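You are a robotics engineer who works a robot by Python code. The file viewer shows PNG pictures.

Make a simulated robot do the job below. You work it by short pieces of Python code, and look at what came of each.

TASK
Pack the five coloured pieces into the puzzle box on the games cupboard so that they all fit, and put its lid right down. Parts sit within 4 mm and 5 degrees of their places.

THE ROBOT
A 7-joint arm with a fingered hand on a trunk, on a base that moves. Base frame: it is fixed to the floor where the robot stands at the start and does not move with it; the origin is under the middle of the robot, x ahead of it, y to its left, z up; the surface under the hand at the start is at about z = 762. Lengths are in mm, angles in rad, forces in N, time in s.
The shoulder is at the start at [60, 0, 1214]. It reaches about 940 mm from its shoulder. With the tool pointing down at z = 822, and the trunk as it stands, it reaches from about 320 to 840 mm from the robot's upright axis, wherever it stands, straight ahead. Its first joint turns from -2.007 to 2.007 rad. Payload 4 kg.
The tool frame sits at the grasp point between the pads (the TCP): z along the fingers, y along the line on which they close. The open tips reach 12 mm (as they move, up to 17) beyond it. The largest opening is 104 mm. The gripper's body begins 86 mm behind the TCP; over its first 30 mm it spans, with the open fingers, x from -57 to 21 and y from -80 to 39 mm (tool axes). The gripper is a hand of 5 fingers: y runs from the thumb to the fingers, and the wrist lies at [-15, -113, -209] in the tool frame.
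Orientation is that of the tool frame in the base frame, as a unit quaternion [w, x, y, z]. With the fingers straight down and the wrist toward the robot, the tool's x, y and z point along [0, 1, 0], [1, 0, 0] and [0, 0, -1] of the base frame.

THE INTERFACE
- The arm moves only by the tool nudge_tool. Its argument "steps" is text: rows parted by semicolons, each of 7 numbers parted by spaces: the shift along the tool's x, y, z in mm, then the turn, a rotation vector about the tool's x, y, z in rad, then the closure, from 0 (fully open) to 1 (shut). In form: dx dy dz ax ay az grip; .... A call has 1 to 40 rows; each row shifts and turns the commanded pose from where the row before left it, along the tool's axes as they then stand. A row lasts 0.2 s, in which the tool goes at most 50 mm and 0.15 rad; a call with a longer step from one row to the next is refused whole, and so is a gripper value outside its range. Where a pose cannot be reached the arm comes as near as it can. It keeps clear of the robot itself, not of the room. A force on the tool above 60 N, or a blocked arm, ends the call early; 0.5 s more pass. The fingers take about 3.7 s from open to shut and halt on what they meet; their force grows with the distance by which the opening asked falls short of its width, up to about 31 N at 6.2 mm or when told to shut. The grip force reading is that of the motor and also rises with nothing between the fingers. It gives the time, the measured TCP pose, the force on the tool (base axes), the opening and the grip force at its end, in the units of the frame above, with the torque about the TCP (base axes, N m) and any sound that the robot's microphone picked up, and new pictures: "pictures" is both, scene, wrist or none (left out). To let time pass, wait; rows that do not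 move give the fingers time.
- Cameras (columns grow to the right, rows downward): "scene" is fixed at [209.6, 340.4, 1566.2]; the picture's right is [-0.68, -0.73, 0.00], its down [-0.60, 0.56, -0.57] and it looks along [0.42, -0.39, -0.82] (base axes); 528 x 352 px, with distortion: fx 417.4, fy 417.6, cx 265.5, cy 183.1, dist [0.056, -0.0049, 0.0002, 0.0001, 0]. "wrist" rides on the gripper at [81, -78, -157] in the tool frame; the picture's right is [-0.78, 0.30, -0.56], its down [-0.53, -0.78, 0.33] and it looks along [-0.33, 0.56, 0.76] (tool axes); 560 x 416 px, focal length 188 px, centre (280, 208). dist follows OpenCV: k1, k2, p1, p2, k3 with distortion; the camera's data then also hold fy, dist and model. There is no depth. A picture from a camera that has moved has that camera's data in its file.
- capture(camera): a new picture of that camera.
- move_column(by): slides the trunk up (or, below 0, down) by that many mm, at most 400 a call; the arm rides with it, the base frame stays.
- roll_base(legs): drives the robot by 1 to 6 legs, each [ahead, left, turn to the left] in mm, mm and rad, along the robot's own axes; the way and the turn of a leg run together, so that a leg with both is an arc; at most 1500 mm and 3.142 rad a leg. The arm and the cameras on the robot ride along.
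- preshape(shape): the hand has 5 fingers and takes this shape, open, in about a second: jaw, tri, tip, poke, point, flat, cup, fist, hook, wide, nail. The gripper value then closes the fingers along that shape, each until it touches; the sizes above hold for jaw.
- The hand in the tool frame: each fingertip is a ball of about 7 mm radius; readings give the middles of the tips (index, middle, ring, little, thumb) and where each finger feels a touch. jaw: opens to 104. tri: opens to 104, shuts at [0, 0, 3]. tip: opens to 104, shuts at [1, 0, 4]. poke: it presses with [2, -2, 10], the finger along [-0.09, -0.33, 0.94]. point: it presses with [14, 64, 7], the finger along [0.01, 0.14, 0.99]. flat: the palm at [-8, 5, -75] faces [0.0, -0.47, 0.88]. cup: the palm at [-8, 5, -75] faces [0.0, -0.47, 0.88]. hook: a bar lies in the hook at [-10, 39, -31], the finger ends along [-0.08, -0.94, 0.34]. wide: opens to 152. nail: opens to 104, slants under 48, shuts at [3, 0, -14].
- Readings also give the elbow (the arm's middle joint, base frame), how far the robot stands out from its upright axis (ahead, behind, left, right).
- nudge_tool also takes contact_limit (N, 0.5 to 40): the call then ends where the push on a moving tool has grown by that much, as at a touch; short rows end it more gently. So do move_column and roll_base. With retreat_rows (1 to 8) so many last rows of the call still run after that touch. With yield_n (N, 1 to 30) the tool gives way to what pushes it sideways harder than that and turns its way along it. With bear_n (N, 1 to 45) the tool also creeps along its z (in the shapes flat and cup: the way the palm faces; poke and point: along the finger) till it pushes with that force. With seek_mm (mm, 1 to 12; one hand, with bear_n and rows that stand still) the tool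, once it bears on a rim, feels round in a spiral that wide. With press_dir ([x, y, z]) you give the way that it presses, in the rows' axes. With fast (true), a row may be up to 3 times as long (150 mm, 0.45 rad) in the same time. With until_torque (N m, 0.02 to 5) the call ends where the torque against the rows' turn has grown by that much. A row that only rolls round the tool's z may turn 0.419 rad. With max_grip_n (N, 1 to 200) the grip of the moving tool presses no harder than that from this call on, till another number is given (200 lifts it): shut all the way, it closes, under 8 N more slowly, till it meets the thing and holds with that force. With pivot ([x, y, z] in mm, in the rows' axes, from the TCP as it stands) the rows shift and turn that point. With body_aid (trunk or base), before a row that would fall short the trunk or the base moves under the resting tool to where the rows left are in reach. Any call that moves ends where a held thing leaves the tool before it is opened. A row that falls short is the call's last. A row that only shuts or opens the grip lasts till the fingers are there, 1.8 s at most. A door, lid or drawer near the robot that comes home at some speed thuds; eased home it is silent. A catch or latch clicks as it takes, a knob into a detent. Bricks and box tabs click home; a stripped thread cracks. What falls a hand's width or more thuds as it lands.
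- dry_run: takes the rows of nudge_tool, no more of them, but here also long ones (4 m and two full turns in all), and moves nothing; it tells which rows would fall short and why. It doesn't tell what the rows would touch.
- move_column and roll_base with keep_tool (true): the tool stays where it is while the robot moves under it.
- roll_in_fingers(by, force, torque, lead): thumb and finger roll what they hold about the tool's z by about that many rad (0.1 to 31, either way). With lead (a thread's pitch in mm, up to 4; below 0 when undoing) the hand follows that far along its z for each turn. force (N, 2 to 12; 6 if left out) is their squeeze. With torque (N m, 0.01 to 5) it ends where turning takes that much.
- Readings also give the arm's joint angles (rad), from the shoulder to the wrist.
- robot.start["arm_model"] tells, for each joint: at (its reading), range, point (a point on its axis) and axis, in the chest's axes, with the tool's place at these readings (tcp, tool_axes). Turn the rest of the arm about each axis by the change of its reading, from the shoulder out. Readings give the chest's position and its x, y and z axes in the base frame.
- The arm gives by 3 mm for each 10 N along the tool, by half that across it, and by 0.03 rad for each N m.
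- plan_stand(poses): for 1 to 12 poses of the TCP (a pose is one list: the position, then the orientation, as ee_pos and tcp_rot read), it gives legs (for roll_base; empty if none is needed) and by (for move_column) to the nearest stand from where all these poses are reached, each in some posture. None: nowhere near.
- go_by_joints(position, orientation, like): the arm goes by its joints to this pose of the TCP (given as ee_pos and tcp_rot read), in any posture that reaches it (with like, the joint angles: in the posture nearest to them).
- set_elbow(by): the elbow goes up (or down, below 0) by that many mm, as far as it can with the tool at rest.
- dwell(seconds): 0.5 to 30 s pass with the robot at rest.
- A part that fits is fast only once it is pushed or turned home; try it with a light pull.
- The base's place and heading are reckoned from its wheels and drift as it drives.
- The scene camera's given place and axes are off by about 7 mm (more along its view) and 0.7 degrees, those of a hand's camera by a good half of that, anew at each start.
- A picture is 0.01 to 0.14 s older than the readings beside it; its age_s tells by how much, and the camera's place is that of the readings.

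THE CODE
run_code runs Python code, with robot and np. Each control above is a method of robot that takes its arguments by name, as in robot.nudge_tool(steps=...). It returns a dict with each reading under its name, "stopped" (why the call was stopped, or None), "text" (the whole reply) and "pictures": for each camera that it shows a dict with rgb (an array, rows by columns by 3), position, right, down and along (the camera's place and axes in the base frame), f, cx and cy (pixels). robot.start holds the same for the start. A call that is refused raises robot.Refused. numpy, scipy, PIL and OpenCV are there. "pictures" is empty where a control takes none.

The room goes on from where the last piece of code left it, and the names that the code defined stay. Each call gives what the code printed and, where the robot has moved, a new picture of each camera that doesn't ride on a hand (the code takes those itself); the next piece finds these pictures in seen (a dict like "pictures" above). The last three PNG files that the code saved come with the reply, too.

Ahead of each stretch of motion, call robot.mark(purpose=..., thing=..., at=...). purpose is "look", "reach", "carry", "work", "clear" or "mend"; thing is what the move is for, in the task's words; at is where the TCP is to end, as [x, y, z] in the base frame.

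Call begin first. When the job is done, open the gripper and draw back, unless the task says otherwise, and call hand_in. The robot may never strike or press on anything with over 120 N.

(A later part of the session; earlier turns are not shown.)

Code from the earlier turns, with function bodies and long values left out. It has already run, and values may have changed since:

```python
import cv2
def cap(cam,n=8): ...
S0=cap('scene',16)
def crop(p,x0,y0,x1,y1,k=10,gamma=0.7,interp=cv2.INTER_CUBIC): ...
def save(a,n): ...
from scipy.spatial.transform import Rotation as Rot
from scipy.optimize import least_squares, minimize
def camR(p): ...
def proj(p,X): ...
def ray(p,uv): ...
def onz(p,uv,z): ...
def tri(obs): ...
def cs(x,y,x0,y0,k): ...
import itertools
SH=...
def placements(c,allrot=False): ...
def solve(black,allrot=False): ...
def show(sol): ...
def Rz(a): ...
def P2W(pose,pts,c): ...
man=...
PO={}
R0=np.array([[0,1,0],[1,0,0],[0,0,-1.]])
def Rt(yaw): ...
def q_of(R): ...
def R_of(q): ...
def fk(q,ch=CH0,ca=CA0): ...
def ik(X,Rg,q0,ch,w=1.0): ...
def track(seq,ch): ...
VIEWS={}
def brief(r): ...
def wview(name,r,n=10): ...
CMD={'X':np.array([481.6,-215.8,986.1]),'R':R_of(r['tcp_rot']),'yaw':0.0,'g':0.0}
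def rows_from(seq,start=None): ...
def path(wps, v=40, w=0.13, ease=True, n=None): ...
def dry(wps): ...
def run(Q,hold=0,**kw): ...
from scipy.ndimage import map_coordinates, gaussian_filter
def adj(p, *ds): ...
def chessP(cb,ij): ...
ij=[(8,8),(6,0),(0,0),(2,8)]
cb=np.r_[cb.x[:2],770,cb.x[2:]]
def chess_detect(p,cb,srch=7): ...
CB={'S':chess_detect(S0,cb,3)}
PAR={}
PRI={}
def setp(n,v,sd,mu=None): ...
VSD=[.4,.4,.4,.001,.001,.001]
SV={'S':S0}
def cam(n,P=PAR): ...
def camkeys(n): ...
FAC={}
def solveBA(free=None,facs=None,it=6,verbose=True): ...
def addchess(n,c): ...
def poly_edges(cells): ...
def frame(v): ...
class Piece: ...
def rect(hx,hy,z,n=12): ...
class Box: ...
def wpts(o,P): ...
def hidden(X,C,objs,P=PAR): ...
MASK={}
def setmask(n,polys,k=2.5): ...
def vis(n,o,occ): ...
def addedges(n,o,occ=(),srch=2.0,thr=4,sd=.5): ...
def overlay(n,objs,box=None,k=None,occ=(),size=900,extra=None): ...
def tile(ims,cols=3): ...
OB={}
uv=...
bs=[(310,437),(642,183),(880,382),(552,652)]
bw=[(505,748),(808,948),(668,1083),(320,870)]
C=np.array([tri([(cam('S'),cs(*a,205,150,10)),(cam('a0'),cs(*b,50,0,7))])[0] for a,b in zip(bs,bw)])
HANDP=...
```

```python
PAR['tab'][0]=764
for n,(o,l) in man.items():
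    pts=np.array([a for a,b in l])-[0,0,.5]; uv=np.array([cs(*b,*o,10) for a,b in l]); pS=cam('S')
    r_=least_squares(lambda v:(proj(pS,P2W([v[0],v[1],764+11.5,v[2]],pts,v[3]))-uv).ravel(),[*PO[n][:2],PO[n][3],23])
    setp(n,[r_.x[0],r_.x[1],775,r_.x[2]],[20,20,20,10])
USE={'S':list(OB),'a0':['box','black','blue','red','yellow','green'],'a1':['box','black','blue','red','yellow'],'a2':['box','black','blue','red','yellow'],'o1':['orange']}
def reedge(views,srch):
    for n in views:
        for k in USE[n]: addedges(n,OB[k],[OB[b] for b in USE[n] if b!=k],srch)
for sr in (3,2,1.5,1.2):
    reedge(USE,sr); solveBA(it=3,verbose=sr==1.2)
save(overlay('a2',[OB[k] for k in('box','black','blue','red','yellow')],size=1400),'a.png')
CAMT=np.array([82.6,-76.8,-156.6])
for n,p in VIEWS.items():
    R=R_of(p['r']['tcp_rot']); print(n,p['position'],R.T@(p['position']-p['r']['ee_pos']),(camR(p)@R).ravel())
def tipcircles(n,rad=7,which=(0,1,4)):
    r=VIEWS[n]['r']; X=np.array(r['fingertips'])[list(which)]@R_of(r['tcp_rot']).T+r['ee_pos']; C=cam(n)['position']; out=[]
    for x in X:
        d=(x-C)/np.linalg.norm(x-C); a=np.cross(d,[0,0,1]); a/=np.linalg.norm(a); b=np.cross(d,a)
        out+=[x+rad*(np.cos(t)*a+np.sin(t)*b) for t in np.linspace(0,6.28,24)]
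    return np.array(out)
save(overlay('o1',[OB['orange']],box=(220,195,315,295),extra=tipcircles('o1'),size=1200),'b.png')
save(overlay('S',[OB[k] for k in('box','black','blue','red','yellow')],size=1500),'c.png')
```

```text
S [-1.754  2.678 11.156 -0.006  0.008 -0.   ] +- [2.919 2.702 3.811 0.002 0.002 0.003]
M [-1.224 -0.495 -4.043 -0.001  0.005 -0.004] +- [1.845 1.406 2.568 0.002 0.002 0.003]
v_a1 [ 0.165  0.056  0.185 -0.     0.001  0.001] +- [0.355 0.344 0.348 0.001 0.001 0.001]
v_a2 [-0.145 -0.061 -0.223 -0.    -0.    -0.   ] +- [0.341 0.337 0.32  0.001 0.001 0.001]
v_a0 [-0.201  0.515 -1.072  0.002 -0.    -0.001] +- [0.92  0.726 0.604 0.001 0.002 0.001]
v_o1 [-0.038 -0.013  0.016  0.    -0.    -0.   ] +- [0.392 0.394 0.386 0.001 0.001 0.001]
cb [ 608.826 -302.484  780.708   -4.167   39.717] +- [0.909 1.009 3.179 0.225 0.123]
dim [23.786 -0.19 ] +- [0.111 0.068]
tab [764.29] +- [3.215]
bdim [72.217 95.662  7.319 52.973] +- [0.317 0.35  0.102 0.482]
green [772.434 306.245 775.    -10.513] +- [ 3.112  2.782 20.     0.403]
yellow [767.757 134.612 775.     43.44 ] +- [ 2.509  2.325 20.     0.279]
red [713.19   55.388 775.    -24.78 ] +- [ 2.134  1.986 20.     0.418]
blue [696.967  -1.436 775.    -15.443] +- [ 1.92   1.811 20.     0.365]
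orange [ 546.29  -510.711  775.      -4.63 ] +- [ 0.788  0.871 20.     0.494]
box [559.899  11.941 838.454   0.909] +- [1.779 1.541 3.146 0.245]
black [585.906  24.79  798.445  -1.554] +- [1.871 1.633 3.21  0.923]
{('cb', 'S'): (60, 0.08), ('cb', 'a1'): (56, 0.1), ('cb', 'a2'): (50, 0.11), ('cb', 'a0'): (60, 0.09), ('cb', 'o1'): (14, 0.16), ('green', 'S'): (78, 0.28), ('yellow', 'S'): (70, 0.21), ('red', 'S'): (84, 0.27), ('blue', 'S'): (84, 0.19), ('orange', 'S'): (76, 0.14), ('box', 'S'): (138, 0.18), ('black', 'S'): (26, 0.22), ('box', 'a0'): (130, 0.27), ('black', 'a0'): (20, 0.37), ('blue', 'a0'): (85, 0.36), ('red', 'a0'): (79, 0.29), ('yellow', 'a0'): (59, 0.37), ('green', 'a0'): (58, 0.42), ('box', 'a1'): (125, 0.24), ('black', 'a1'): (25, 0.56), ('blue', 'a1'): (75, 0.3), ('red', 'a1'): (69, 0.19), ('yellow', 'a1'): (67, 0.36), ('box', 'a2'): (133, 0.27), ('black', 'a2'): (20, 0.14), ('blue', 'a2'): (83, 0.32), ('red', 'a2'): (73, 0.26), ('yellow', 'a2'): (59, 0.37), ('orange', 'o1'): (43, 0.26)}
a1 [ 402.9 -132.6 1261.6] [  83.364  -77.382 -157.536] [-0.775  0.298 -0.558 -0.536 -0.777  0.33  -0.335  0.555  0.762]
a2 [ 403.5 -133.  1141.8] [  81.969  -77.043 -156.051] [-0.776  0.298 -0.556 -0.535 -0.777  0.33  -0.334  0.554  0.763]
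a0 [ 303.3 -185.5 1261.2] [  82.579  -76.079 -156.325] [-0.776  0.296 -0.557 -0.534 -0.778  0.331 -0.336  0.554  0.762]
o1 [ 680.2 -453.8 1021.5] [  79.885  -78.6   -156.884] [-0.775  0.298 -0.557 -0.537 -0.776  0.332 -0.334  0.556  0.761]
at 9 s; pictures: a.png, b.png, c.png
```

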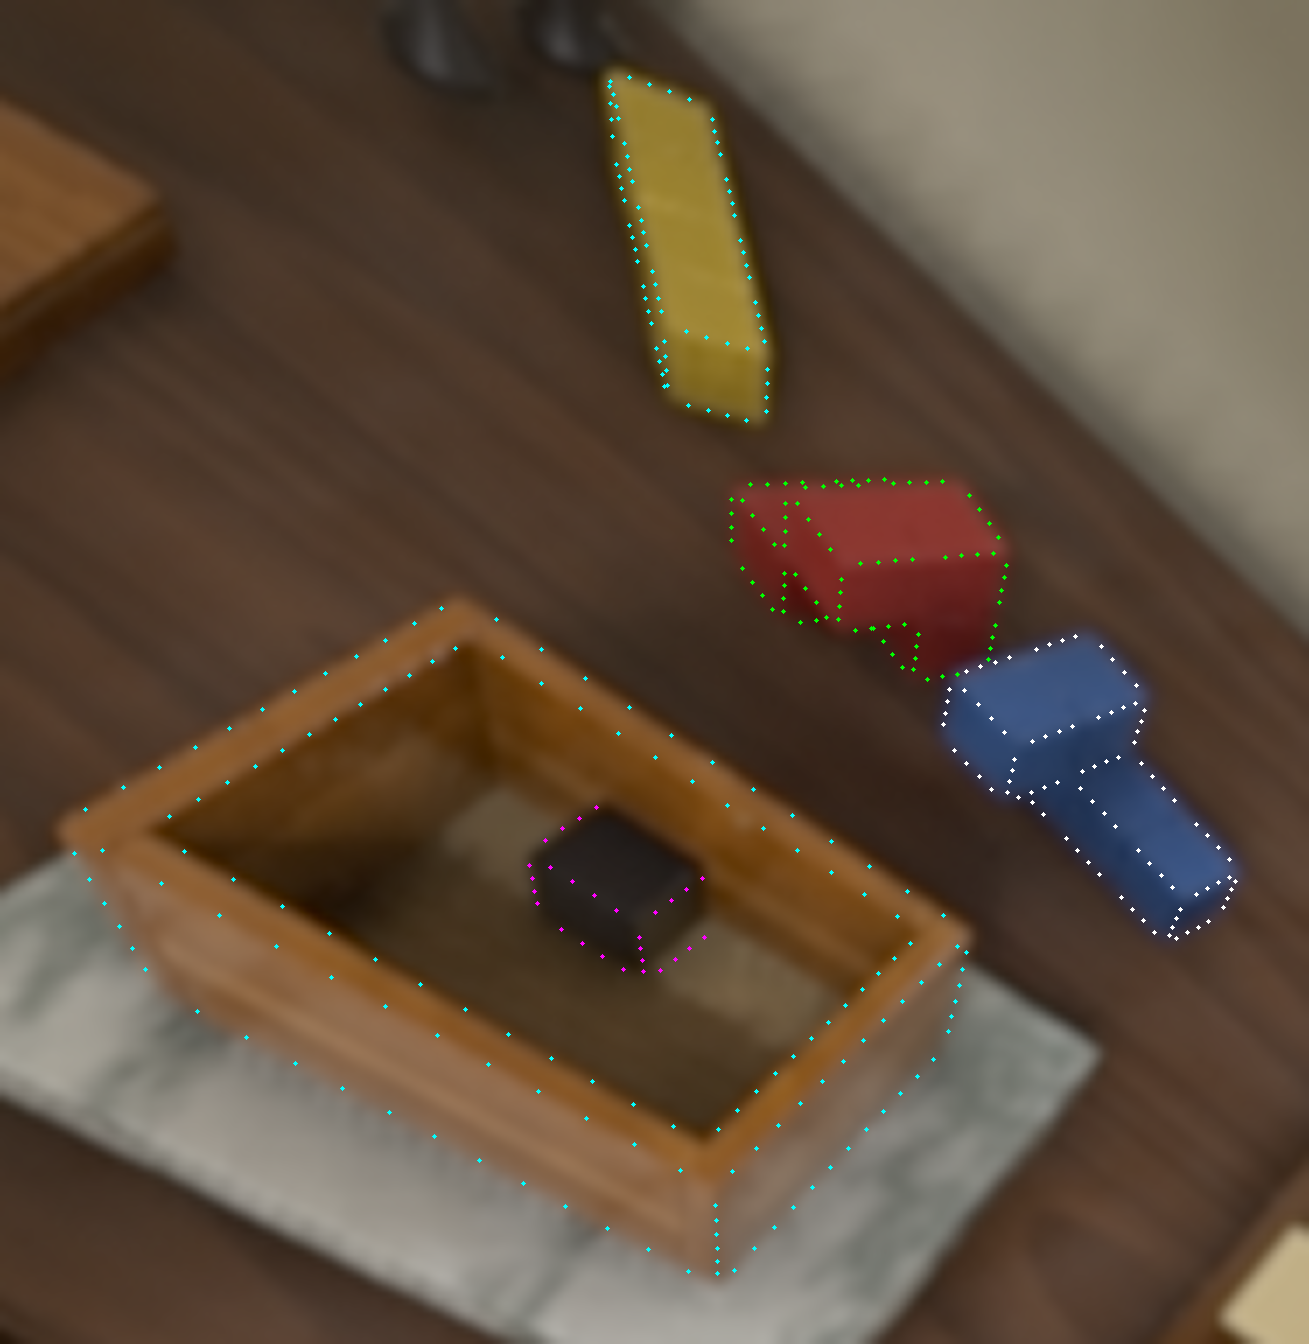

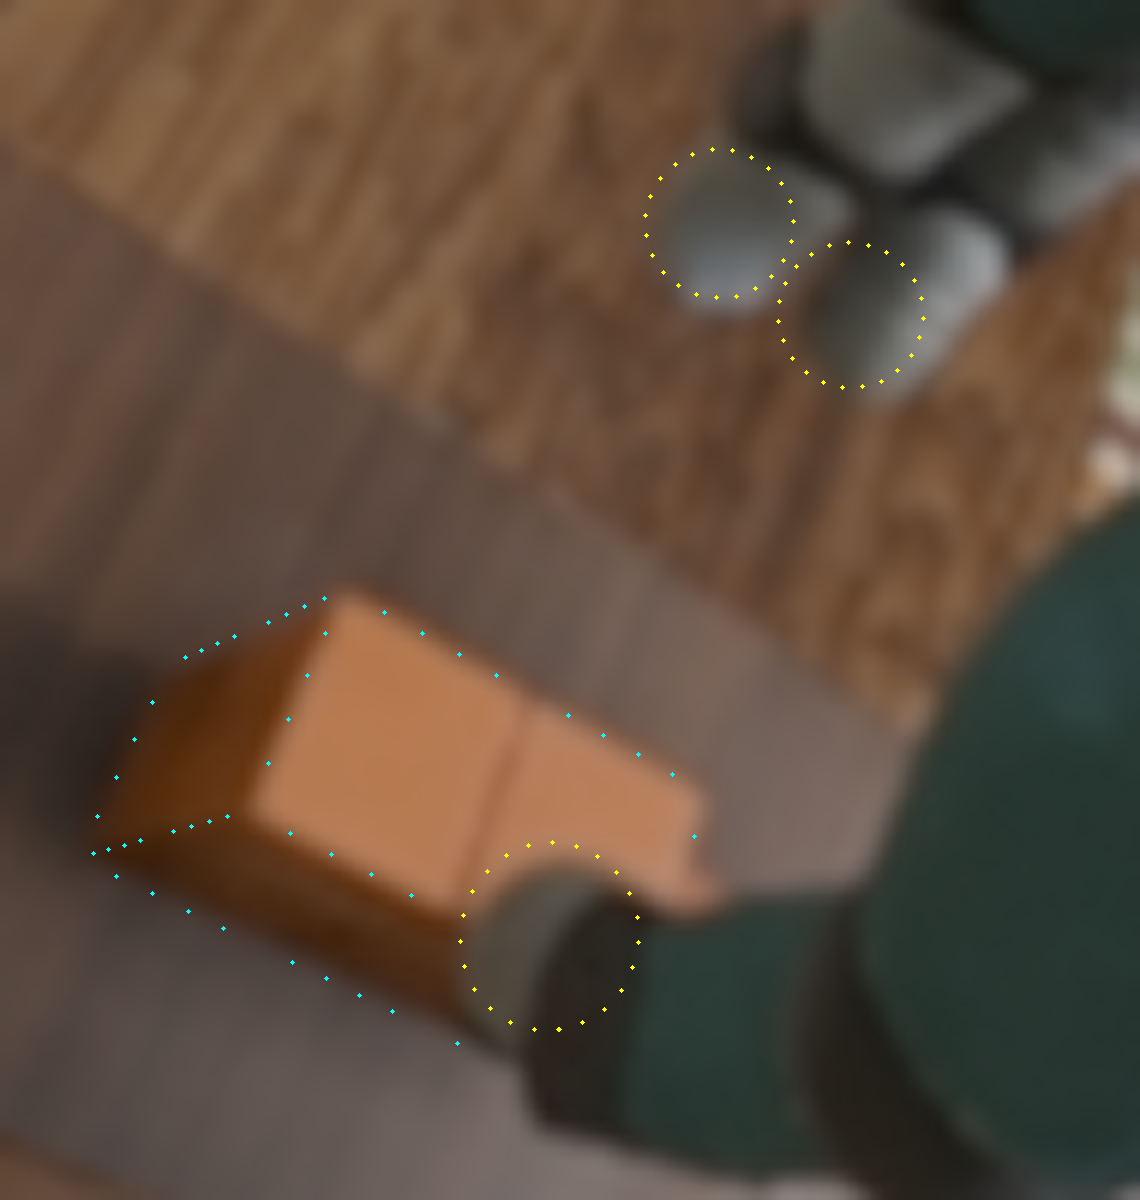

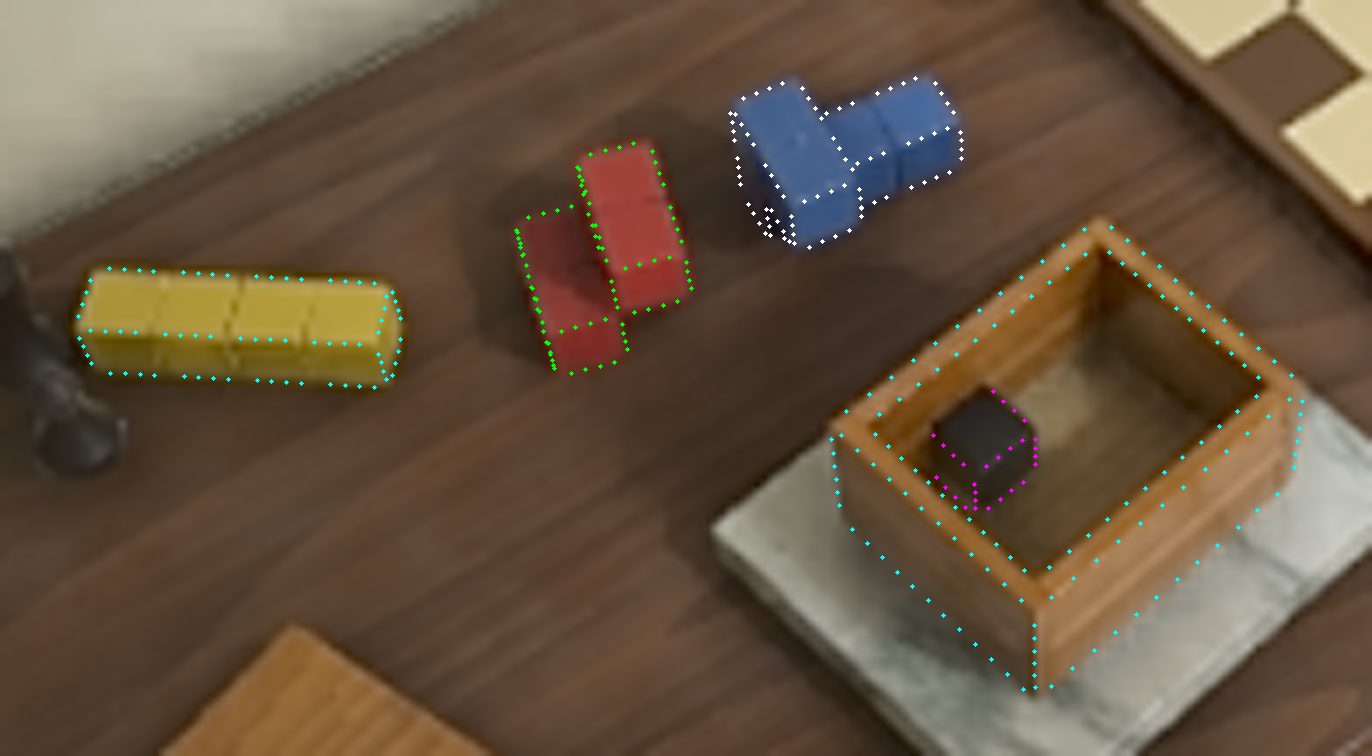

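```python
import inspect
GAM={'S':2.2,'W':2.2}
def addedges(n,o,occ=(),srch=2.0,thr=3,sd=.5):
    p,X,uv,ok=vis(n,o,occ); T=o.T@o.fr(PAR)[1].T
    tg=proj(p,X+T)-uv; ln=np.linalg.norm(tg,axis=1); tg/=ln[:,None]; nr=np.c_[-tg[:,1],tg[:,0]]
    ok&=ln>.2; ids=np.where(ok)[0]
    FAC.pop((o.key,n),None)
    if len(ids)==0: return
    gm=GAM['S' if n in SV else 'W']
    img=((np.clip(p['rgb'],0,255)/255)**gm).astype(np.float32); u=np.arange(-srch-.5,srch+.501,.1)
    prof=0
    for a in(-.7,0,.7):
        q=(uv[ids,None]+tg[ids,None]*a+nr[ids,None]*u[None,:,None]).astype(np.float32)
        prof=prof+cv2.remap(img,q[...,0],q[...,1],cv2.INTER_LANCZOS4)/3
    m=np.maximum(prof.mean(1,keepdims=True),(20/255)**gm); prof=prof/(gm*m**(1-1/gm))*255
    G=np.linalg.norm(prof[:,10:]-prof[:,:-10],axis=2); G=gaussian_filter(G,(0,2),mode='nearest'); uu=u[5:-5]
    I=[];D=[]
    for k,g in enumerate(G):
        pk=[i for i in range(1,len(g)-1) if g[i]>=g[i-1] and g[i]>g[i+1] and g[i]>thr]
        if pk:
            i=max(pk,key=lambda i:g[i]*np.exp(-.5*(uu[i]/srch)**2)); I.append(ids[k]); D.append(uu[i])
    if not I: return
    I=np.array(I); N_=nr[I]; tgt=uv[I]+N_*np.array(D)[:,None]
    FAC[o.key,n]=(camkeys(n)+o.keys,lambda P:((proj(cam(n,P),wpts(o,P)[I])-tgt)*N_).sum(1),sd,.3)
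for p in VIEWS.values(): p['cx']=279.5; p['cy']=207.5
def wview(name,r,n=10):
    p=cap('wrist',n); p['r']={k:v for k,v in r.items() if k!='pictures'}; p['cx']=279.5; p['cy']=207.5; p['cmd']=dict(CMD); VIEWS[name]=p; setp('v_'+name,np.zeros(6),VSD); return p
RM=np.mean([camR(p)@R_of(p['r']['tcp_rot']) for p in VIEWS.values()],0); u_,_,vt=np.linalg.svd(RM); RM=u_@vt
CAMT=np.array([81.,-78,-157])
TC={'position':CAMT,'right':RM[0],'down':RM[1],'along':RM[2],'f':187.5,'cx':279.5,'cy':207.5}
def tool(n,P=PAR):
    c=cam(n,P); m=adj(TC,P['M']); R=camR(c).T@camR(m); return c['position']-R@m['position'],R
ft=np.array(VIEWS['o1']['r']['fingertips'])[[0,1,4]]; fuv=np.array([cs(*a,220,195,12) for a in [(728,243),(873,333),(565,957)]])
FAC['tips']=(['M'],lambda P:(proj(adj(TC,P['M']),ft)-fuv).ravel(),.6,1)
PRI['tab']=(np.array([762.]),np.array([3.]))
for g in (1.0,1.6,2.2):
    GAM.update(S=g,W=g)
    for sr in (1.5,1.2): reedge(USE,sr); solveBA(it=2,verbose=False)
    print(g,PAR['dim'],PAR['bdim'],PAR['black']-PAR['box'],{n:round(float(np.median(abs(np.concatenate([FAC[k,n][1](PAR) for k in USE[n]])))),3) for n in USE})
solveBA(it=1)
print(tool('o1'),FAC['tips'][1](PAR))
```

```text
1.0 [23.888 -0.084] [72.622 96.355  7.195 53.466] [ 25.744  12.755 -38.732  -3.196] {'S': 0.192, 'a0': 0.281, 'a1': 0.228, 'a2': 0.231, 'o1': 0.176}
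1.6 [23.994  0.208] [73.003 96.886  6.972 53.762] [ 25.011  12.67  -37.782  -1.372] {'S': 0.153, 'a0': 0.196, 'a1': 0.156, 'a2': 0.187, 'o1': 0.114}
2.2 [24.041  0.393] [73.377 97.318  6.768 54.205] [ 24.467  12.604 -36.797   0.5  ] {'S': 0.168, 'a0': 0.118, 'a1': 0.109, 'a2': 0.114, 'o1': 0.105}
S [-2.854  2.424  7.372 -0.006  0.008  0.002] +- [2.048 1.8   2.817 0.002 0.002 0.003]
M [-2.449 -1.562 -3.981  0.001  0.006 -0.001] +- [0.49  0.516 1.393 0.002 0.002 0.002]
v_a1 [ 0.185  0.126  0.053 -0.     0.     0.001] +- [0.343 0.342 0.33  0.001 0.001 0.001]
v_a2 [-0.125 -0.047 -0.091 -0.    -0.    -0.   ] +- [0.337 0.332 0.307 0.001 0.001 0.001]
v_a0 [-0.361  0.802 -0.949  0.002 -0.001 -0.001] +- [0.868 0.685 0.531 0.001 0.002 0.001]
v_o1 [-0.113  0.034 -0.013  0.    -0.    -0.   ] +- [0.381 0.378 0.383 0.001 0.001 0.001]
cb [ 610.259 -302.835  779.633   -4.334   39.87 ] +- [0.531 0.768 1.078 0.17  0.082]
dim [24.042  0.395] +- [0.098 0.064]
tab [764.053] +- [1.107]
bdim [73.38  97.32   6.768 54.209] +- [0.265 0.29  0.095 0.475]
green [776.275 308.549 775.    -10.523] +- [ 2.213  2.076 20.     0.393]
yellow [770.781 136.031 775.     43.404] +- [ 1.741  1.733 20.     0.239]
red [715.806  56.396 775.    -25.197] +- [ 1.447  1.467 20.     0.395]
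blue [699.657  -0.846 775.    -15.729] +- [ 1.28   1.335 20.     0.334]
orange [ 546.577 -511.23   775.      -4.825] +- [ 0.611  0.679 20.     0.43 ]
box [561.324  13.058 837.862   0.831] +- [1.217 1.099 1.095 0.194]
black [585.784  25.656 801.092   1.348] +- [1.287 1.177 1.176 0.945]
{('cb', 'S'): (60, 0.09), ('cb', 'a1'): (56, 0.08), ('cb', 'a2'): (50, 0.12), ('cb', 'a0'): (60, 0.08), ('cb', 'o1'): (14, 0.13), 'tips': (6, 0.23), ('green', 'S'): (76, 0.22), ('yellow', 'S'): (72, 0.11), ('red', 'S'): (84, 0.27), ('blue', 'S'): (82, 0.2), ('orange', 'S'): (77, 0.1), ('box', 'S'): (135, 0.11), ('black', 'S'): (31, 0.14), ('box', 'a0'): (129, 0.1), ('black', 'a0'): (29, 0.15), ('blue', 'a0'): (80, 0.12), ('red', 'a0'): (77, 0.2), ('yellow', 'a0'): (60, 0.21), ('green', 'a0'): (51, 0.19), ('box', 'a1'): (123, 0.1), ('black', 'a1'): (28, 0.11), ('blue', 'a1'): (72, 0.15), ('red', 'a1'): (66, 0.19), ('yellow', 'a1'): (72, 0.21), ('box', 'a2'): (132, 0.11), ('black', 'a2'): (28, 0.08), ('blue', 'a2'): (81, 0.17), ('red', 'a2'): (71, 0.2), ('yellow', 'a2'): (57, 0.19), ('orange', 'o1'): (43, 0.11)}
(array([ 593.019, -524.161,  864.208]), array([[ 0.996, -0.088,  0.002],
       [-0.088, -0.996,  0.001],
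       [ 0.002, -0.001, -1.   ]])) [ 0.252 -0.217 -0.91  -0.208  0.257  0.007]
at 9 s; pictures: none, as the robot has not moved
```

```python
def rebase(n):
    X,R=tool(n); CMD['X']=X.copy(); CMD['R']=R.copy()
    dy=np.degrees(Rot.from_matrix(R@Rt(CMD['yaw']).T).as_rotvec()); CMD['yaw']+=dy[2]; print('rebase',X,CMD['yaw'],dy[:2])
def grasp_pt(n,u,depth=6):
    t,R=OB[n].fr(PAR); top=max(c[2] for c in SH[n])*24+11.6
    return t+R@np.array([u*24,0,top-depth+3.3])
rebase('o1')
g=grasp_pt('orange',1.3); yw=PAR['orange'][3]-90; print(g,yw)
robot.mark(purpose='reach',thing='orange piece',at=g.tolist())
Q=path([(g[0],g[1],g[2]+22,yw,.58),(*g,yw,.62)],v=18); print(Q)
r=run(Q)
p=wview('o2',r)
setmask('o2',[HANDP])
save(overlay('o2',[OB['orange']],box=(220,195,315,295),extra=tipcircles('o2'),size=1200),'b.png')
print(tool('o2'))
```

```text
rebase [ 593.019 -524.161  864.208] -95.07275865523644 [ 0.041 -0.116]
[ 577.666 -513.854  808.579] -94.82454864312126
[[ 590.092 -522.197  860.506  -95.025    0.51 ]
 [ 584.7   -518.577  852.617  -94.938    0.531]
 [ 578.793 -514.61   839.109  -94.843    0.562]
 [ 577.666 -513.854  823.914  -94.825    0.593]
 [ 577.666 -513.854  813.691  -94.825    0.611]
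 [ 577.666 -513.854  808.579  -94.825    0.62 ]]
{'stopped': None, 'clock': 10.7, 'ee_pos': [575.9, -515.0, 808.6], 'tcp_rot': [0.004, 0.999, -0.04, -0.003], 'force': [0.2, 0.8, 0.2], 'torque': [0.0, -0.02, 0.02], 'grip_width': 39.5, 'gripper_force': 0.1, 'joint angles': [0.476, 1.316, -0.806, 1.056, 0.442, 0.527, 0.731]}
cmd [ 577.666 -513.854  808.579] err [-1.766 -1.146  0.021] deg [-0.444  0.363  0.239]
(array([ 576.493, -513.646,  806.942]), array([[ 0.997, -0.081, -0.007],
       [-0.081, -0.997, -0.005],
       [-0.007,  0.006, -1.   ]]))
at 11 s; pictures: scene, b.png
```

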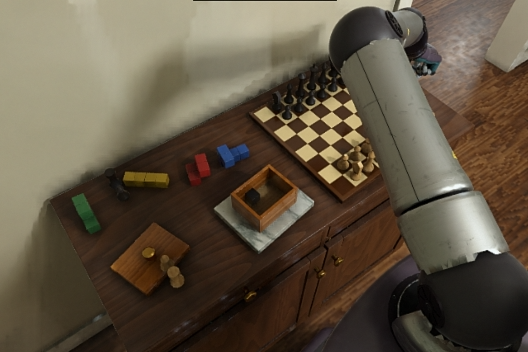

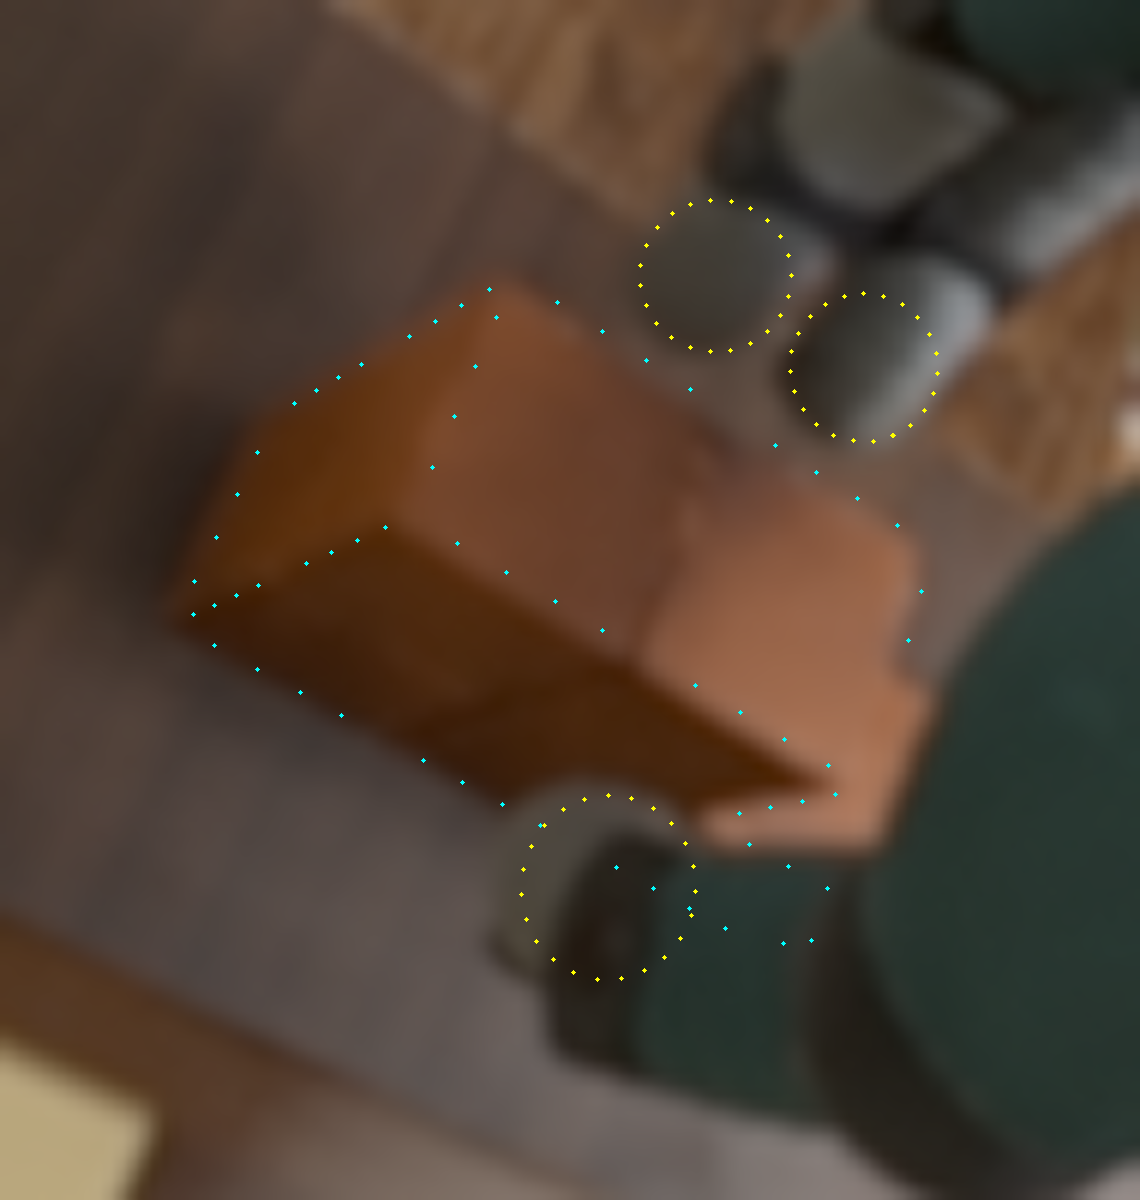

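```python
def automask(n,extra=()):
    m=np.zeros((416,560),np.uint8)
    for q in [HANDP]+list(extra): cv2.fillPoly(m,[np.round(np.array(q)/2.5-.5).astype(np.int32)],1)
    c=adj(TC,PAR['M']); T=np.array(VIEWS[n]['r']['fingertips']); uv=proj(c,T)
    I=lambda a:tuple(np.round(a).astype(int).tolist())
    cv2.line(m,I(uv[4]),(300,278),1,22)
    for i in (0,1): cv2.circle(m,I(uv[i]),6,1,-1); cv2.line(m,I(uv[i]),I(uv[i]+[22,-20]),1,14)
    MASK[n]=cv2.dilate(m,np.ones((5,5),np.uint8))
def addview(n,use,chess=True,srs=(3,1.5,1.2),free=None,verbose=True):
    automask(n); USE[n]=list(use)
    if chess:
        c=chess_detect(cam(n),PAR['cb'],3)
        if len(c): c=c[MASK[n][c[:,3].astype(int),c[:,2].astype(int)]==0]; addchess(n,c)
    for sr in srs:
        reedge([n],sr); solveBA(free=free or ['v_'+n],it=3,verbose=verbose and sr==srs[-1])
addview('o2',['orange'])
print(tool('o2'))
r=run([[*CMD['X'],CMD['yaw'],1.0]],hold=2,max_grip_n=12); print(r['text'])
p=wview('o3',r); automask('o3')
save(overlay('o3',[OB['orange']],box=(220,195,315,295),size=1200),'b.png')
```

```text
v_o2 [ 0.763  0.014  0.295  0.001  0.001 -0.   ] +- [0.188 0.181 0.162 0.001 0.001 0.001]
{('cb', 'o2'): (14, 0.18), ('orange', 'o2'): (45, 0.2)}
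(array([ 575.657, -514.099,  807.278]), array([[ 0.997, -0.081, -0.008],
       [-0.081, -0.997, -0.006],
       [-0.008,  0.007, -1.   ]]))
{'stopped': None, 'clock': 12.9, 'ee_pos': [576.1, -514.9, 808.7], 'tcp_rot': [0.004, 0.999, -0.04, -0.003], 'force': [0.8, 0.1, 0.0], 'torque': [-0.03, -0.03, -0.01], 'grip_width': 19.0, 'gripper_force': 12.6, 'joint angles': [0.475, 1.316, -0.806, 1.056, 0.442, 0.527, 0.731]}
cmd [ 577.666 -513.854  808.579] err [-1.566 -1.046  0.121] deg [-0.444  0.363  0.239]
clock: 12.9
ee_pos: [576.1, -514.9, 808.7]
tcp_rot: [0.004, 0.999, -0.04, -0.003]
force: [0.8, 0.1, 0.0]
mean force: [0.19, -0.02, 0.14]
torque: [-0.03, -0.03, -0.01]
grip_width: 19.0
gripper_force: 12.6
shape: tri
fingertips: [[8.4, 15.5, 4.2], [-8.9, 15.8, 4.3], [-24.4, -5.7, -64.3], [-36.0, -6.7, -69.1], [0.4, -18.2, 3.7]]
touch: [[8.0, 10.0, 4.3], [-8.9, 11.5, 3.9], -, -, [-0.2, -12.8, 2.9]]
joint angles: [0.475, 1.316, -0.806, 1.056, 0.442, 0.527, 0.731]
elbow: [460.0, -105.2, 1182.5]
joints allow a turn about the tool's z of: [0.698, -1.92]
trunk travel left (down, up): [-674.0, 316.0]
robot x, y, heading: [97.2, 49.4, 0.003]
stands out: [530.0, 275.0, 276.0, 622.0]
chest position: [116.4, 49.9, 1095.6]
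chest axes: [[0.9999, 0.0029, -0.0158], [-0.0029, 1.0, 0.0009], [0.0158, -0.0009, 0.9999]]
at 13 s; pictures: scene, b.png
```

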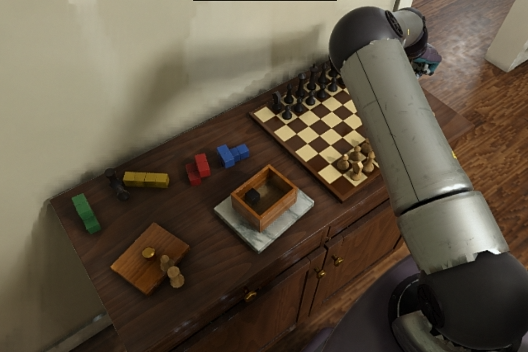

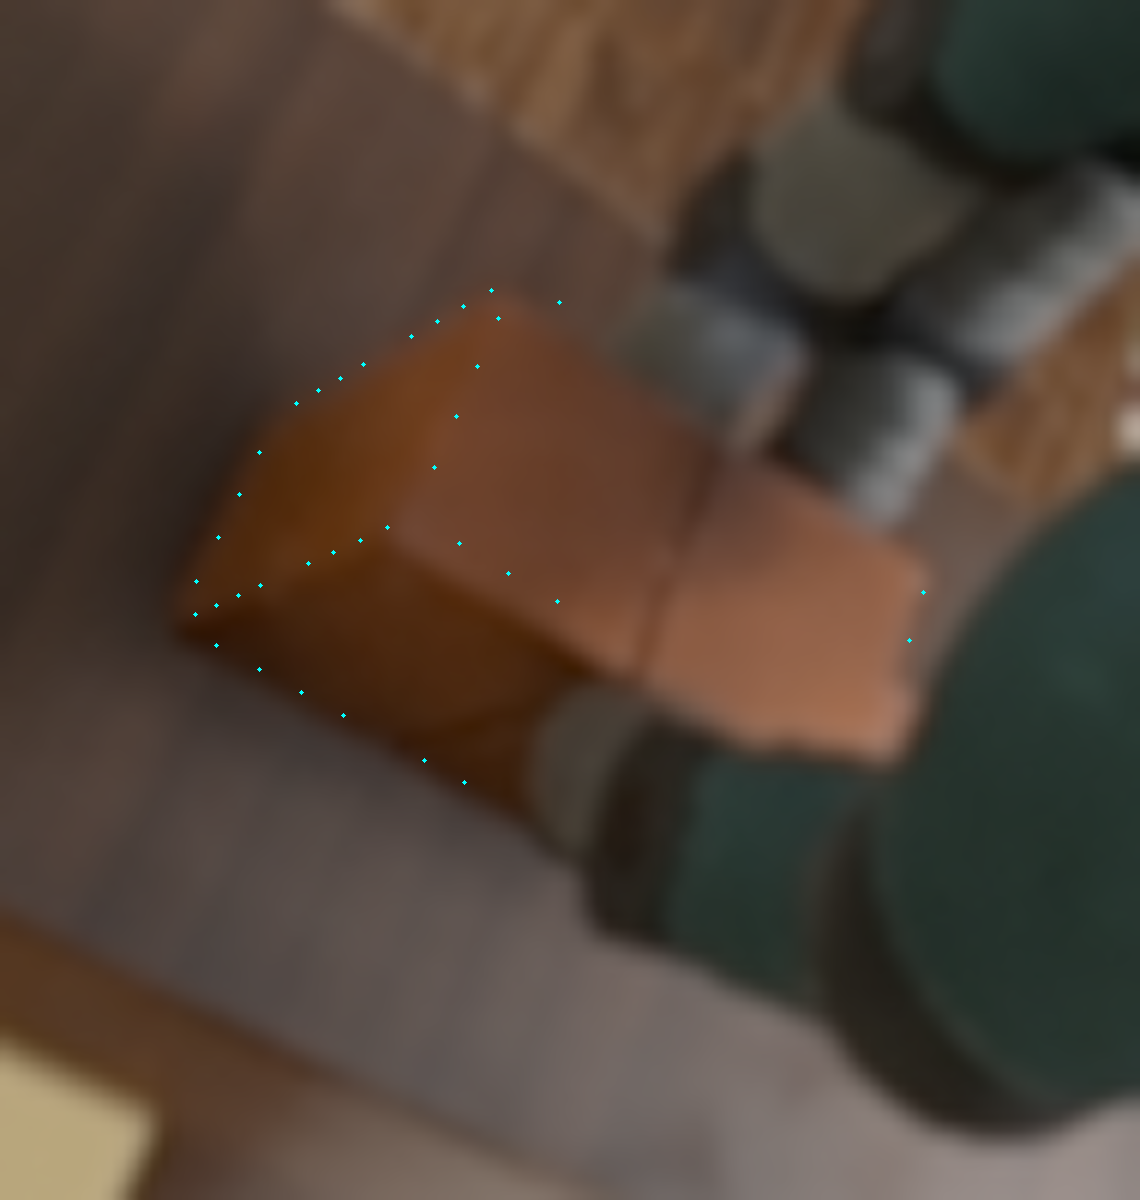

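```python
class Held(Piece):
    def __init__(s,name,view):
        Piece.__init__(s,'h_'+view,SH[name]); s.view=view; s.name=name
    def fr(s,P):
        X,R=tool(s.view,P); t,Rp=frame(P[s.key]); U=R@R0.T
        return X+U@t,U@Rp
def inhand0(name,n):
    X,R=tool(n); U=R@R0.T; t,Rp=OB[name].fr(PAR); Rl=U.T@Rp
    y=np.degrees(np.arctan2(Rl[1,0],Rl[0,0])); tl=np.degrees(Rot.from_matrix(Rz(-y)@Rl).as_rotvec())
    return np.r_[U.T@(t-X),y,tl[:2]]
def addheld(name,n,h0,sd=(1,1,.4,1,1.5,.7)):
    setp('h_'+n,h0,sd); OB['h_'+n]=Held(name,n); return 'h_'+n
SOL={'green':((1,1,0),90),'yellow':((2,0,1),90),'red':((1,1,0),-90),'blue':((0,2,0),90),'orange':((0,2,0),-90)}
BK='box'
def target(name,h,up,off=(0,0)):
    # TCP pose that puts the piece (in-hand pose h) 'up' mm over its final place
    (i,j,k),yw=SOL[name]; tb,Rb=frame(PAR[BK]); c=np.mean(SH[name],0)*24
    cw=tb+Rb@(np.array([(i-1)*24+off[0],(j-1.5)*24+off[1],-36.8+24*k+up])+Rz(yw)@c)
    y=PAR[BK][3]+yw-h[3]; t,Rp=frame(h)
    return cw-Rz(y)@(t+Rp@c),y
H0=inhand0('orange','o2'); print(H0)
k=addheld('orange','o3',H0); addview('o3',[k],free=['v_o3',k])
h=PAR[k].copy(); X,y=target('orange',h,48.4+8,(0,0)); print(X,y)
y=y-360 if y>0 else y
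robot.mark(purpose='carry',thing='orange piece',at=target('orange',h,14)[0].tolist())
x0=CMD['X']; y0=CMD['yaw']
Q=path([(x0[0],x0[1],x0[2]+45,y0,1),(590,-440,935,-108,1),(590,-250,955,-143,1),(X[0]+8,X[1]-30,925,y+4,1),(*X,y,1)]); print(Q)
r=run(Q); print(r['text'])
p=wview('o4',r)
save(crop(p,0,0,560,416,2.5),'a.png')
```

```text
[ -0.731 -28.971 -31.82   89.799   0.391  -0.442]
v_o3 [ 0.659  0.06   0.45   0.001  0.001 -0.001] +- [0.202 0.203 0.206 0.001 0.001 0.001]
h_o3 [ -1.886 -29.458 -31.813  89.742  -0.152  -0.171] +- [0.459 0.253 0.383 0.497 0.436 0.382]
{('cb', 'o3'): (14, 0.12), ('h_o3', 'o3'): (34, 0.15)}
[535.801  -4.81  889.189] -178.9110705291228
[[ 577.666 -513.854  821.606  -94.825    1.   ]
 [ 577.666 -513.854  847.659  -94.825    1.   ]
 [ 580.4   -503.083  884.345  -96.735    1.   ]
 [ 585.835 -477.544  913.246 -101.276    1.   ]
 [ 589.902 -444.677  933.579 -107.157    1.   ]
 [ 590.    -406.54   941.971 -114.212    1.   ]
 [ 590.    -368.299  947.595 -121.489    1.   ]
 [ 590.    -329.856  951.532 -128.766    1.   ]
 [ 590.    -290.865  954.037 -135.936    1.   ]
 [ 590.    -251.801  954.998 -142.703    1.   ]
 [ 587.546 -212.838  954.176 -148.959    1.   ]
 [ 581.11  -174.385  951.698 -154.867    1.   ]
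 [ 572.239 -136.552  947.631 -160.489    1.   ]
 [ 561.992  -99.3    941.795 -165.876    1.   ]
 [ 551.354  -62.598  933.651 -171.06     1.   ]
 [ 541.926  -27.405  920.339 -175.922    1.   ]
 [ 537.742  -11.752  900.038 -178.009    1.   ]
 [ 535.801   -4.81   889.189 -178.911    1.   ]]
{'stopped': None, 'clock': 17.7, 'ee_pos': [532.0, -6.7, 887.8], 'tcp_rot': [0.003, 0.714, -0.7, -0.001], 'force': [-0.6, -0.7, 0.5], 'torque': [-0.02, 0.0, -0.01], 'grip_width': 18.7, 'gripper_force': 12.0, 'joint angles': [-0.665, 1.157, -1.19, 1.66, 0.696, 1.632, 2.37]}
cmd [535.801  -4.81  889.189] err [-3.801 -1.89  -1.389] deg [-0.165  0.323  0.046]
clock: 17.7
ee_pos: [532.0, -6.7, 887.8]
tcp_rot: [0.003, 0.714, -0.7, -0.001]
force: [-0.6, -0.7, 0.5]
torque: [-0.02, 0.0, -0.01]
grip_width: 18.7
gripper_force: 12.0
shape: tri
fingertips: [[8.4, 15.5, 4.2], [-8.9, 15.8, 4.3], [-25.7, -3.8, -64.8], [-36.7, -5.3, -71.6], [-1.5, -18.8, 3.7]]
touch: [[8.8, 10.7, 4.8], [-9.4, 10.7, 4.1], -, -, [-0.6, -13.4, 3.5]]
joint angles: [-0.665, 1.157, -1.19, 1.66, 0.696, 1.632, 2.37]
elbow: [409.9, 252.4, 1235.2]
joints allow a turn about the tool's z of: [0.873, -6.283]
trunk travel left (down, up): [-674.0, 316.0]
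robot x, y, heading: [97.2, 49.4, 0.003]
stands out: [614.0, 275.0, 283.0, 276.0]
chest position: [116.2, 52.7, 1095.3]
chest axes: [[0.9999, 0.0029, -0.0158], [-0.0029, 1.0, -0.0011], [0.0158, 0.0011, 0.9999]]
at 18 s; pictures: scene, a.png
```

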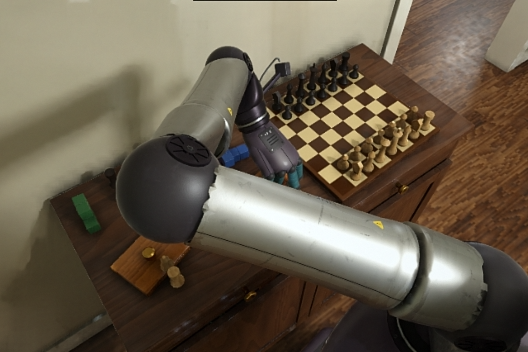

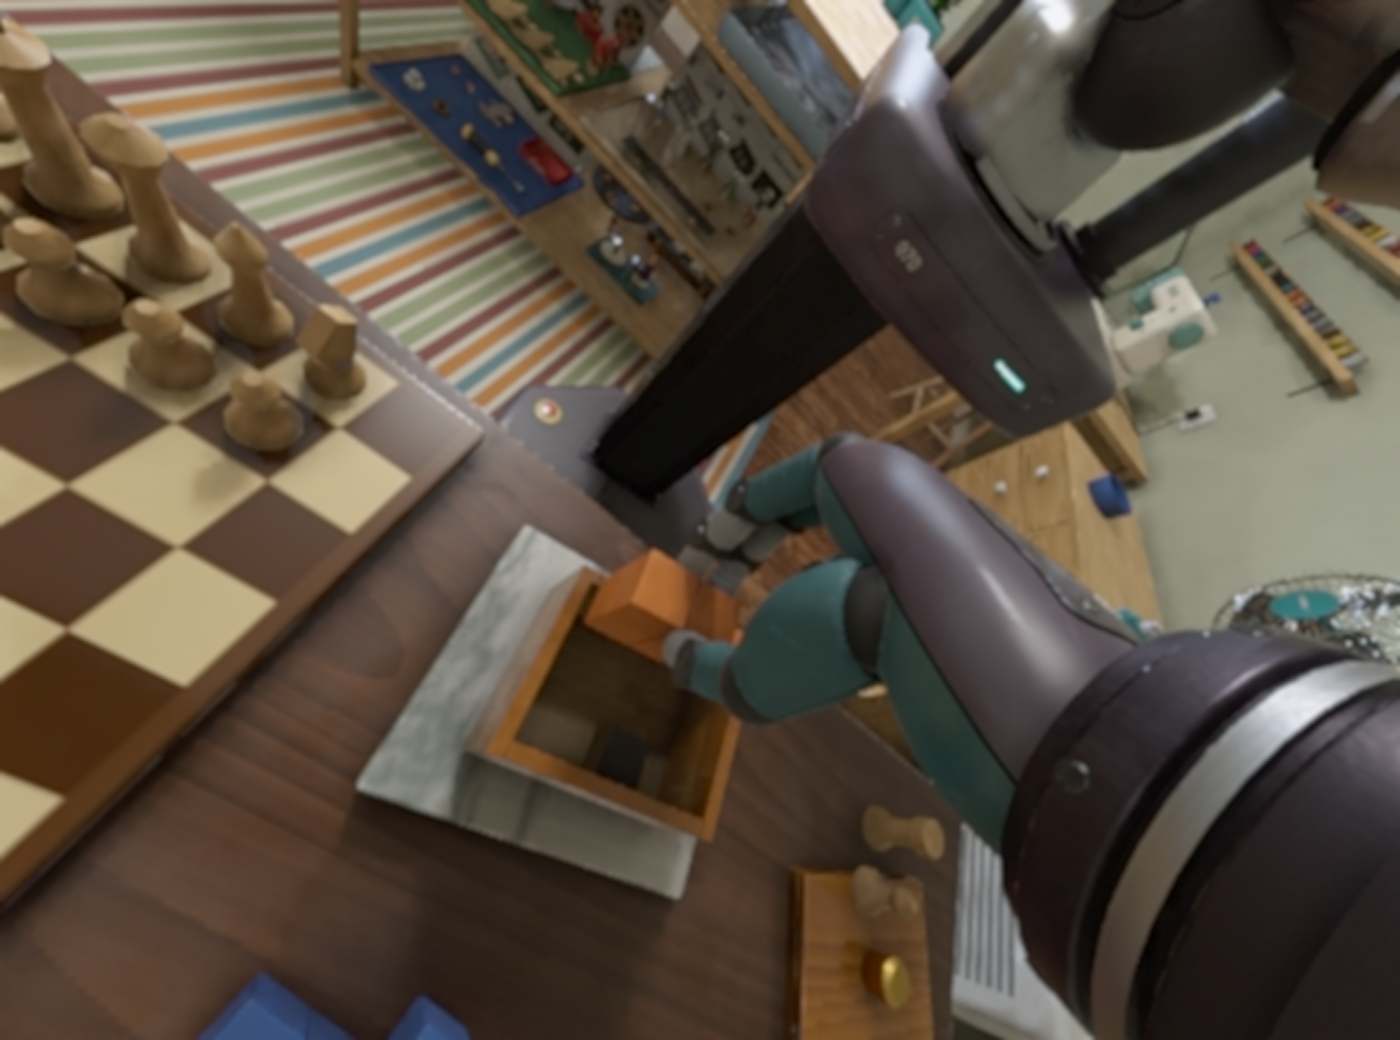

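```python
VSD=[.7,.7,.7,.0015,.0015,.0015]
for n in VIEWS:
    if n!='a0': PRI['v_'+n]=(np.zeros(6),np.array(VSD))
k=addheld('orange','o4',h); addview('o4',[k,'box','black'],free=['v_o4',k],srs=(4,2,1.2))
for sr in (1.5,1.2): reedge(USE,sr); solveBA(it=2,verbose=sr==1.2)
def inbox(k,name):
    # error of the piece against its place, in the box's axes
    t,R=OB[k].fr(PAR); tb,Rb=frame(PAR[BK]); (i,j,kk),yw=SOL[name]
    for c in SH[name]:
        c=np.array(c)*24.; want=np.array([(i-1)*24,(j-1.5)*24,-36.8+24*kk])+Rz(yw)@c
        print('  cell',np.round(want),'err',np.round(Rb.T@(t+R@c-tb)-want,2))
    print('  rot',np.degrees(Rot.from_matrix(Rb.T@R@Rz(-yw)).as_rotvec()))
inbox(k,'orange'); print(tool('o4'))
save(overlay('o4',[OB[k],OB['box'],OB['black']],size=1300),'b.png')
```

```text
v_o4 [ 3.475  0.841  0.016 -0.     0.002 -0.002] +- [0.259 0.307 0.232 0.001 0.001 0.001]
h_o4 [ -1.68  -30.045 -31.793  90.356  -0.132   0.154] +- [0.476 0.243 0.383 0.498 0.437 0.346]
{('cb', 'o4'): (8, 0.16), ('h_o4', 'o4'): (34, 0.09), ('box', 'o4'): (97, 0.14), ('black', 'o4'): (6, 0.05)}
S [-1.531  2.042 11.99  -0.006  0.008  0.002] +- [1.453 1.625 1.842 0.002 0.001 0.001]
M [-2.113 -1.057 -1.851  0.001  0.005 -0.001] +- [0.396 0.403 0.706 0.001 0.001 0.001]
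v_a1 [ 0.133  0.732  0.711 -0.001  0.001  0.001] +- [0.519 0.517 0.491 0.001 0.001 0.001]
v_a2 [-0.17   0.358  0.221 -0.001  0.    -0.001] +- [0.48  0.477 0.444 0.001 0.001 0.001]
v_a0 [-0.697  1.135 -0.15   0.001 -0.    -0.001] +- [0.868 0.745 0.635 0.001 0.002 0.001]
v_o1 [-0.759  0.085 -0.035 -0.    -0.    -0.   ] +- [0.47  0.456 0.446 0.001 0.001 0.001]
cb [ 609.962 -303.863  778.744   -4.344   39.741] +- [0.385 0.4   0.784 0.091 0.058]
dim [23.933  0.368] +- [0.086 0.062]
tab [763.083] +- [0.812]
bdim [73.149 97.067  6.746 53.963] +- [0.211 0.221 0.077 0.447]
green [775.706 305.442 775.    -10.541] +- [ 1.227  1.176 20.     0.366]
yellow [770.198 133.548 775.     43.41 ] +- [ 0.977  0.901 20.     0.192]
red [715.313  54.155 775.    -25.321] +- [ 0.793  0.739 20.     0.38 ]
blue [699.273  -2.935 775.    -15.814] +- [ 0.714  0.653 20.     0.303]
orange [ 546.734 -511.474  775.      -4.752] +- [ 0.514  0.554 20.     0.308]
box [561.431  11.007 836.574   0.804] +- [0.605 0.595 0.796 0.12 ]
black [585.713  23.509 800.068   1.463] +- [0.686 0.645 0.901 0.9  ]
v_o2 [ 0.272 -0.083  0.007  0.001  0.     0.   ] +- [0.439 0.423 0.418 0.001 0.001 0.001]
v_o3 [ 0.219 -0.072  0.12   0.001  0.    -0.   ] +- [0.447 0.435 0.443 0.001 0.001 0.001]
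h_o3 [ -1.68  -29.829 -31.853  89.734  -0.255  -0.194] +- [0.506 0.387 0.386 0.501 0.43  0.394]
v_o4 [ 1.398  0.184 -0.787 -0.     0.001 -0.   ] +- [0.546 0.597 0.503 0.001 0.001 0.001]
h_o4 [ -1.544 -30.439 -31.815  90.237  -0.199   0.168] +- [0.53  0.379 0.388 0.509 0.449 0.358]
{('cb', 'S'): (60, 0.09), ('cb', 'a1'): (56, 0.08), ('cb', 'a2'): (50, 0.11), ('cb', 'a0'): (60, 0.08), ('cb', 'o1'): (14, 0.13), 'tips': (6, 0.39), ('cb', 'o2'): (14, 0.14), ('cb', 'o3'): (14, 0.11), ('cb', 'o4'): (8, 0.15), ('green', 'S'): (76, 0.21), ('yellow', 'S'): (72, 0.1), ('red', 'S'): (84, 0.21), ('blue', 'S'): (83, 0.2), ('orange', 'S'): (77, 0.11), ('box', 'S'): (135, 0.1), ('black', 'S'): (32, 0.14), ('box', 'a0'): (128, 0.1), ('black', 'a0'): (29, 0.11), ('blue', 'a0'): (80, 0.1), ('red', 'a0'): (75, 0.2), ('yellow', 'a0'): (61, 0.2), ('green', 'a0'): (52, 0.2), ('box', 'a1'): (122, 0.1), ('black', 'a1'): (28, 0.11), ('blue', 'a1'): (72, 0.15), ('red', 'a1'): (65, 0.11), ('yellow', 'a1'): (72, 0.21), ('box', 'a2'): (132, 0.1), ('black', 'a2'): (28, 0.09), ('blue', 'a2'): (81, 0.19), ('red', 'a2'): (70, 0.2), ('yellow', 'a2'): (57, 0.17), ('orange', 'o1'): (43, 0.12), ('orange', 'o2'): (45, 0.16), ('h_o3', 'o3'): (33, 0.11), ('h_o4', 'o4'): (34, 0.1), ('box', 'o4'): (97, 0.09), ('black', 'o4'): (6, 0.06)}
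  cell [-24.  12. -37.] err [-3.33  2.72 55.38]
  cell [-24. -12. -37.] err [-3.15  2.72 55.42]
  cell [-24. -36. -37.] err [-2.97  2.72 55.46]
  cell [-24. -12. -13.] err [-2.86  2.76 55.42]
  cell [-24. -36. -13.] err [-2.68  2.76 55.46]
  rot [-0.093  0.688  0.421]
(array([533.152,  -4.971, 887.12 ]), array([[ 0.017, -1.   , -0.008],
       [-1.   , -0.017, -0.005],
       [ 0.005,  0.009, -1.   ]]))
at 18 s; pictures: b.png
```

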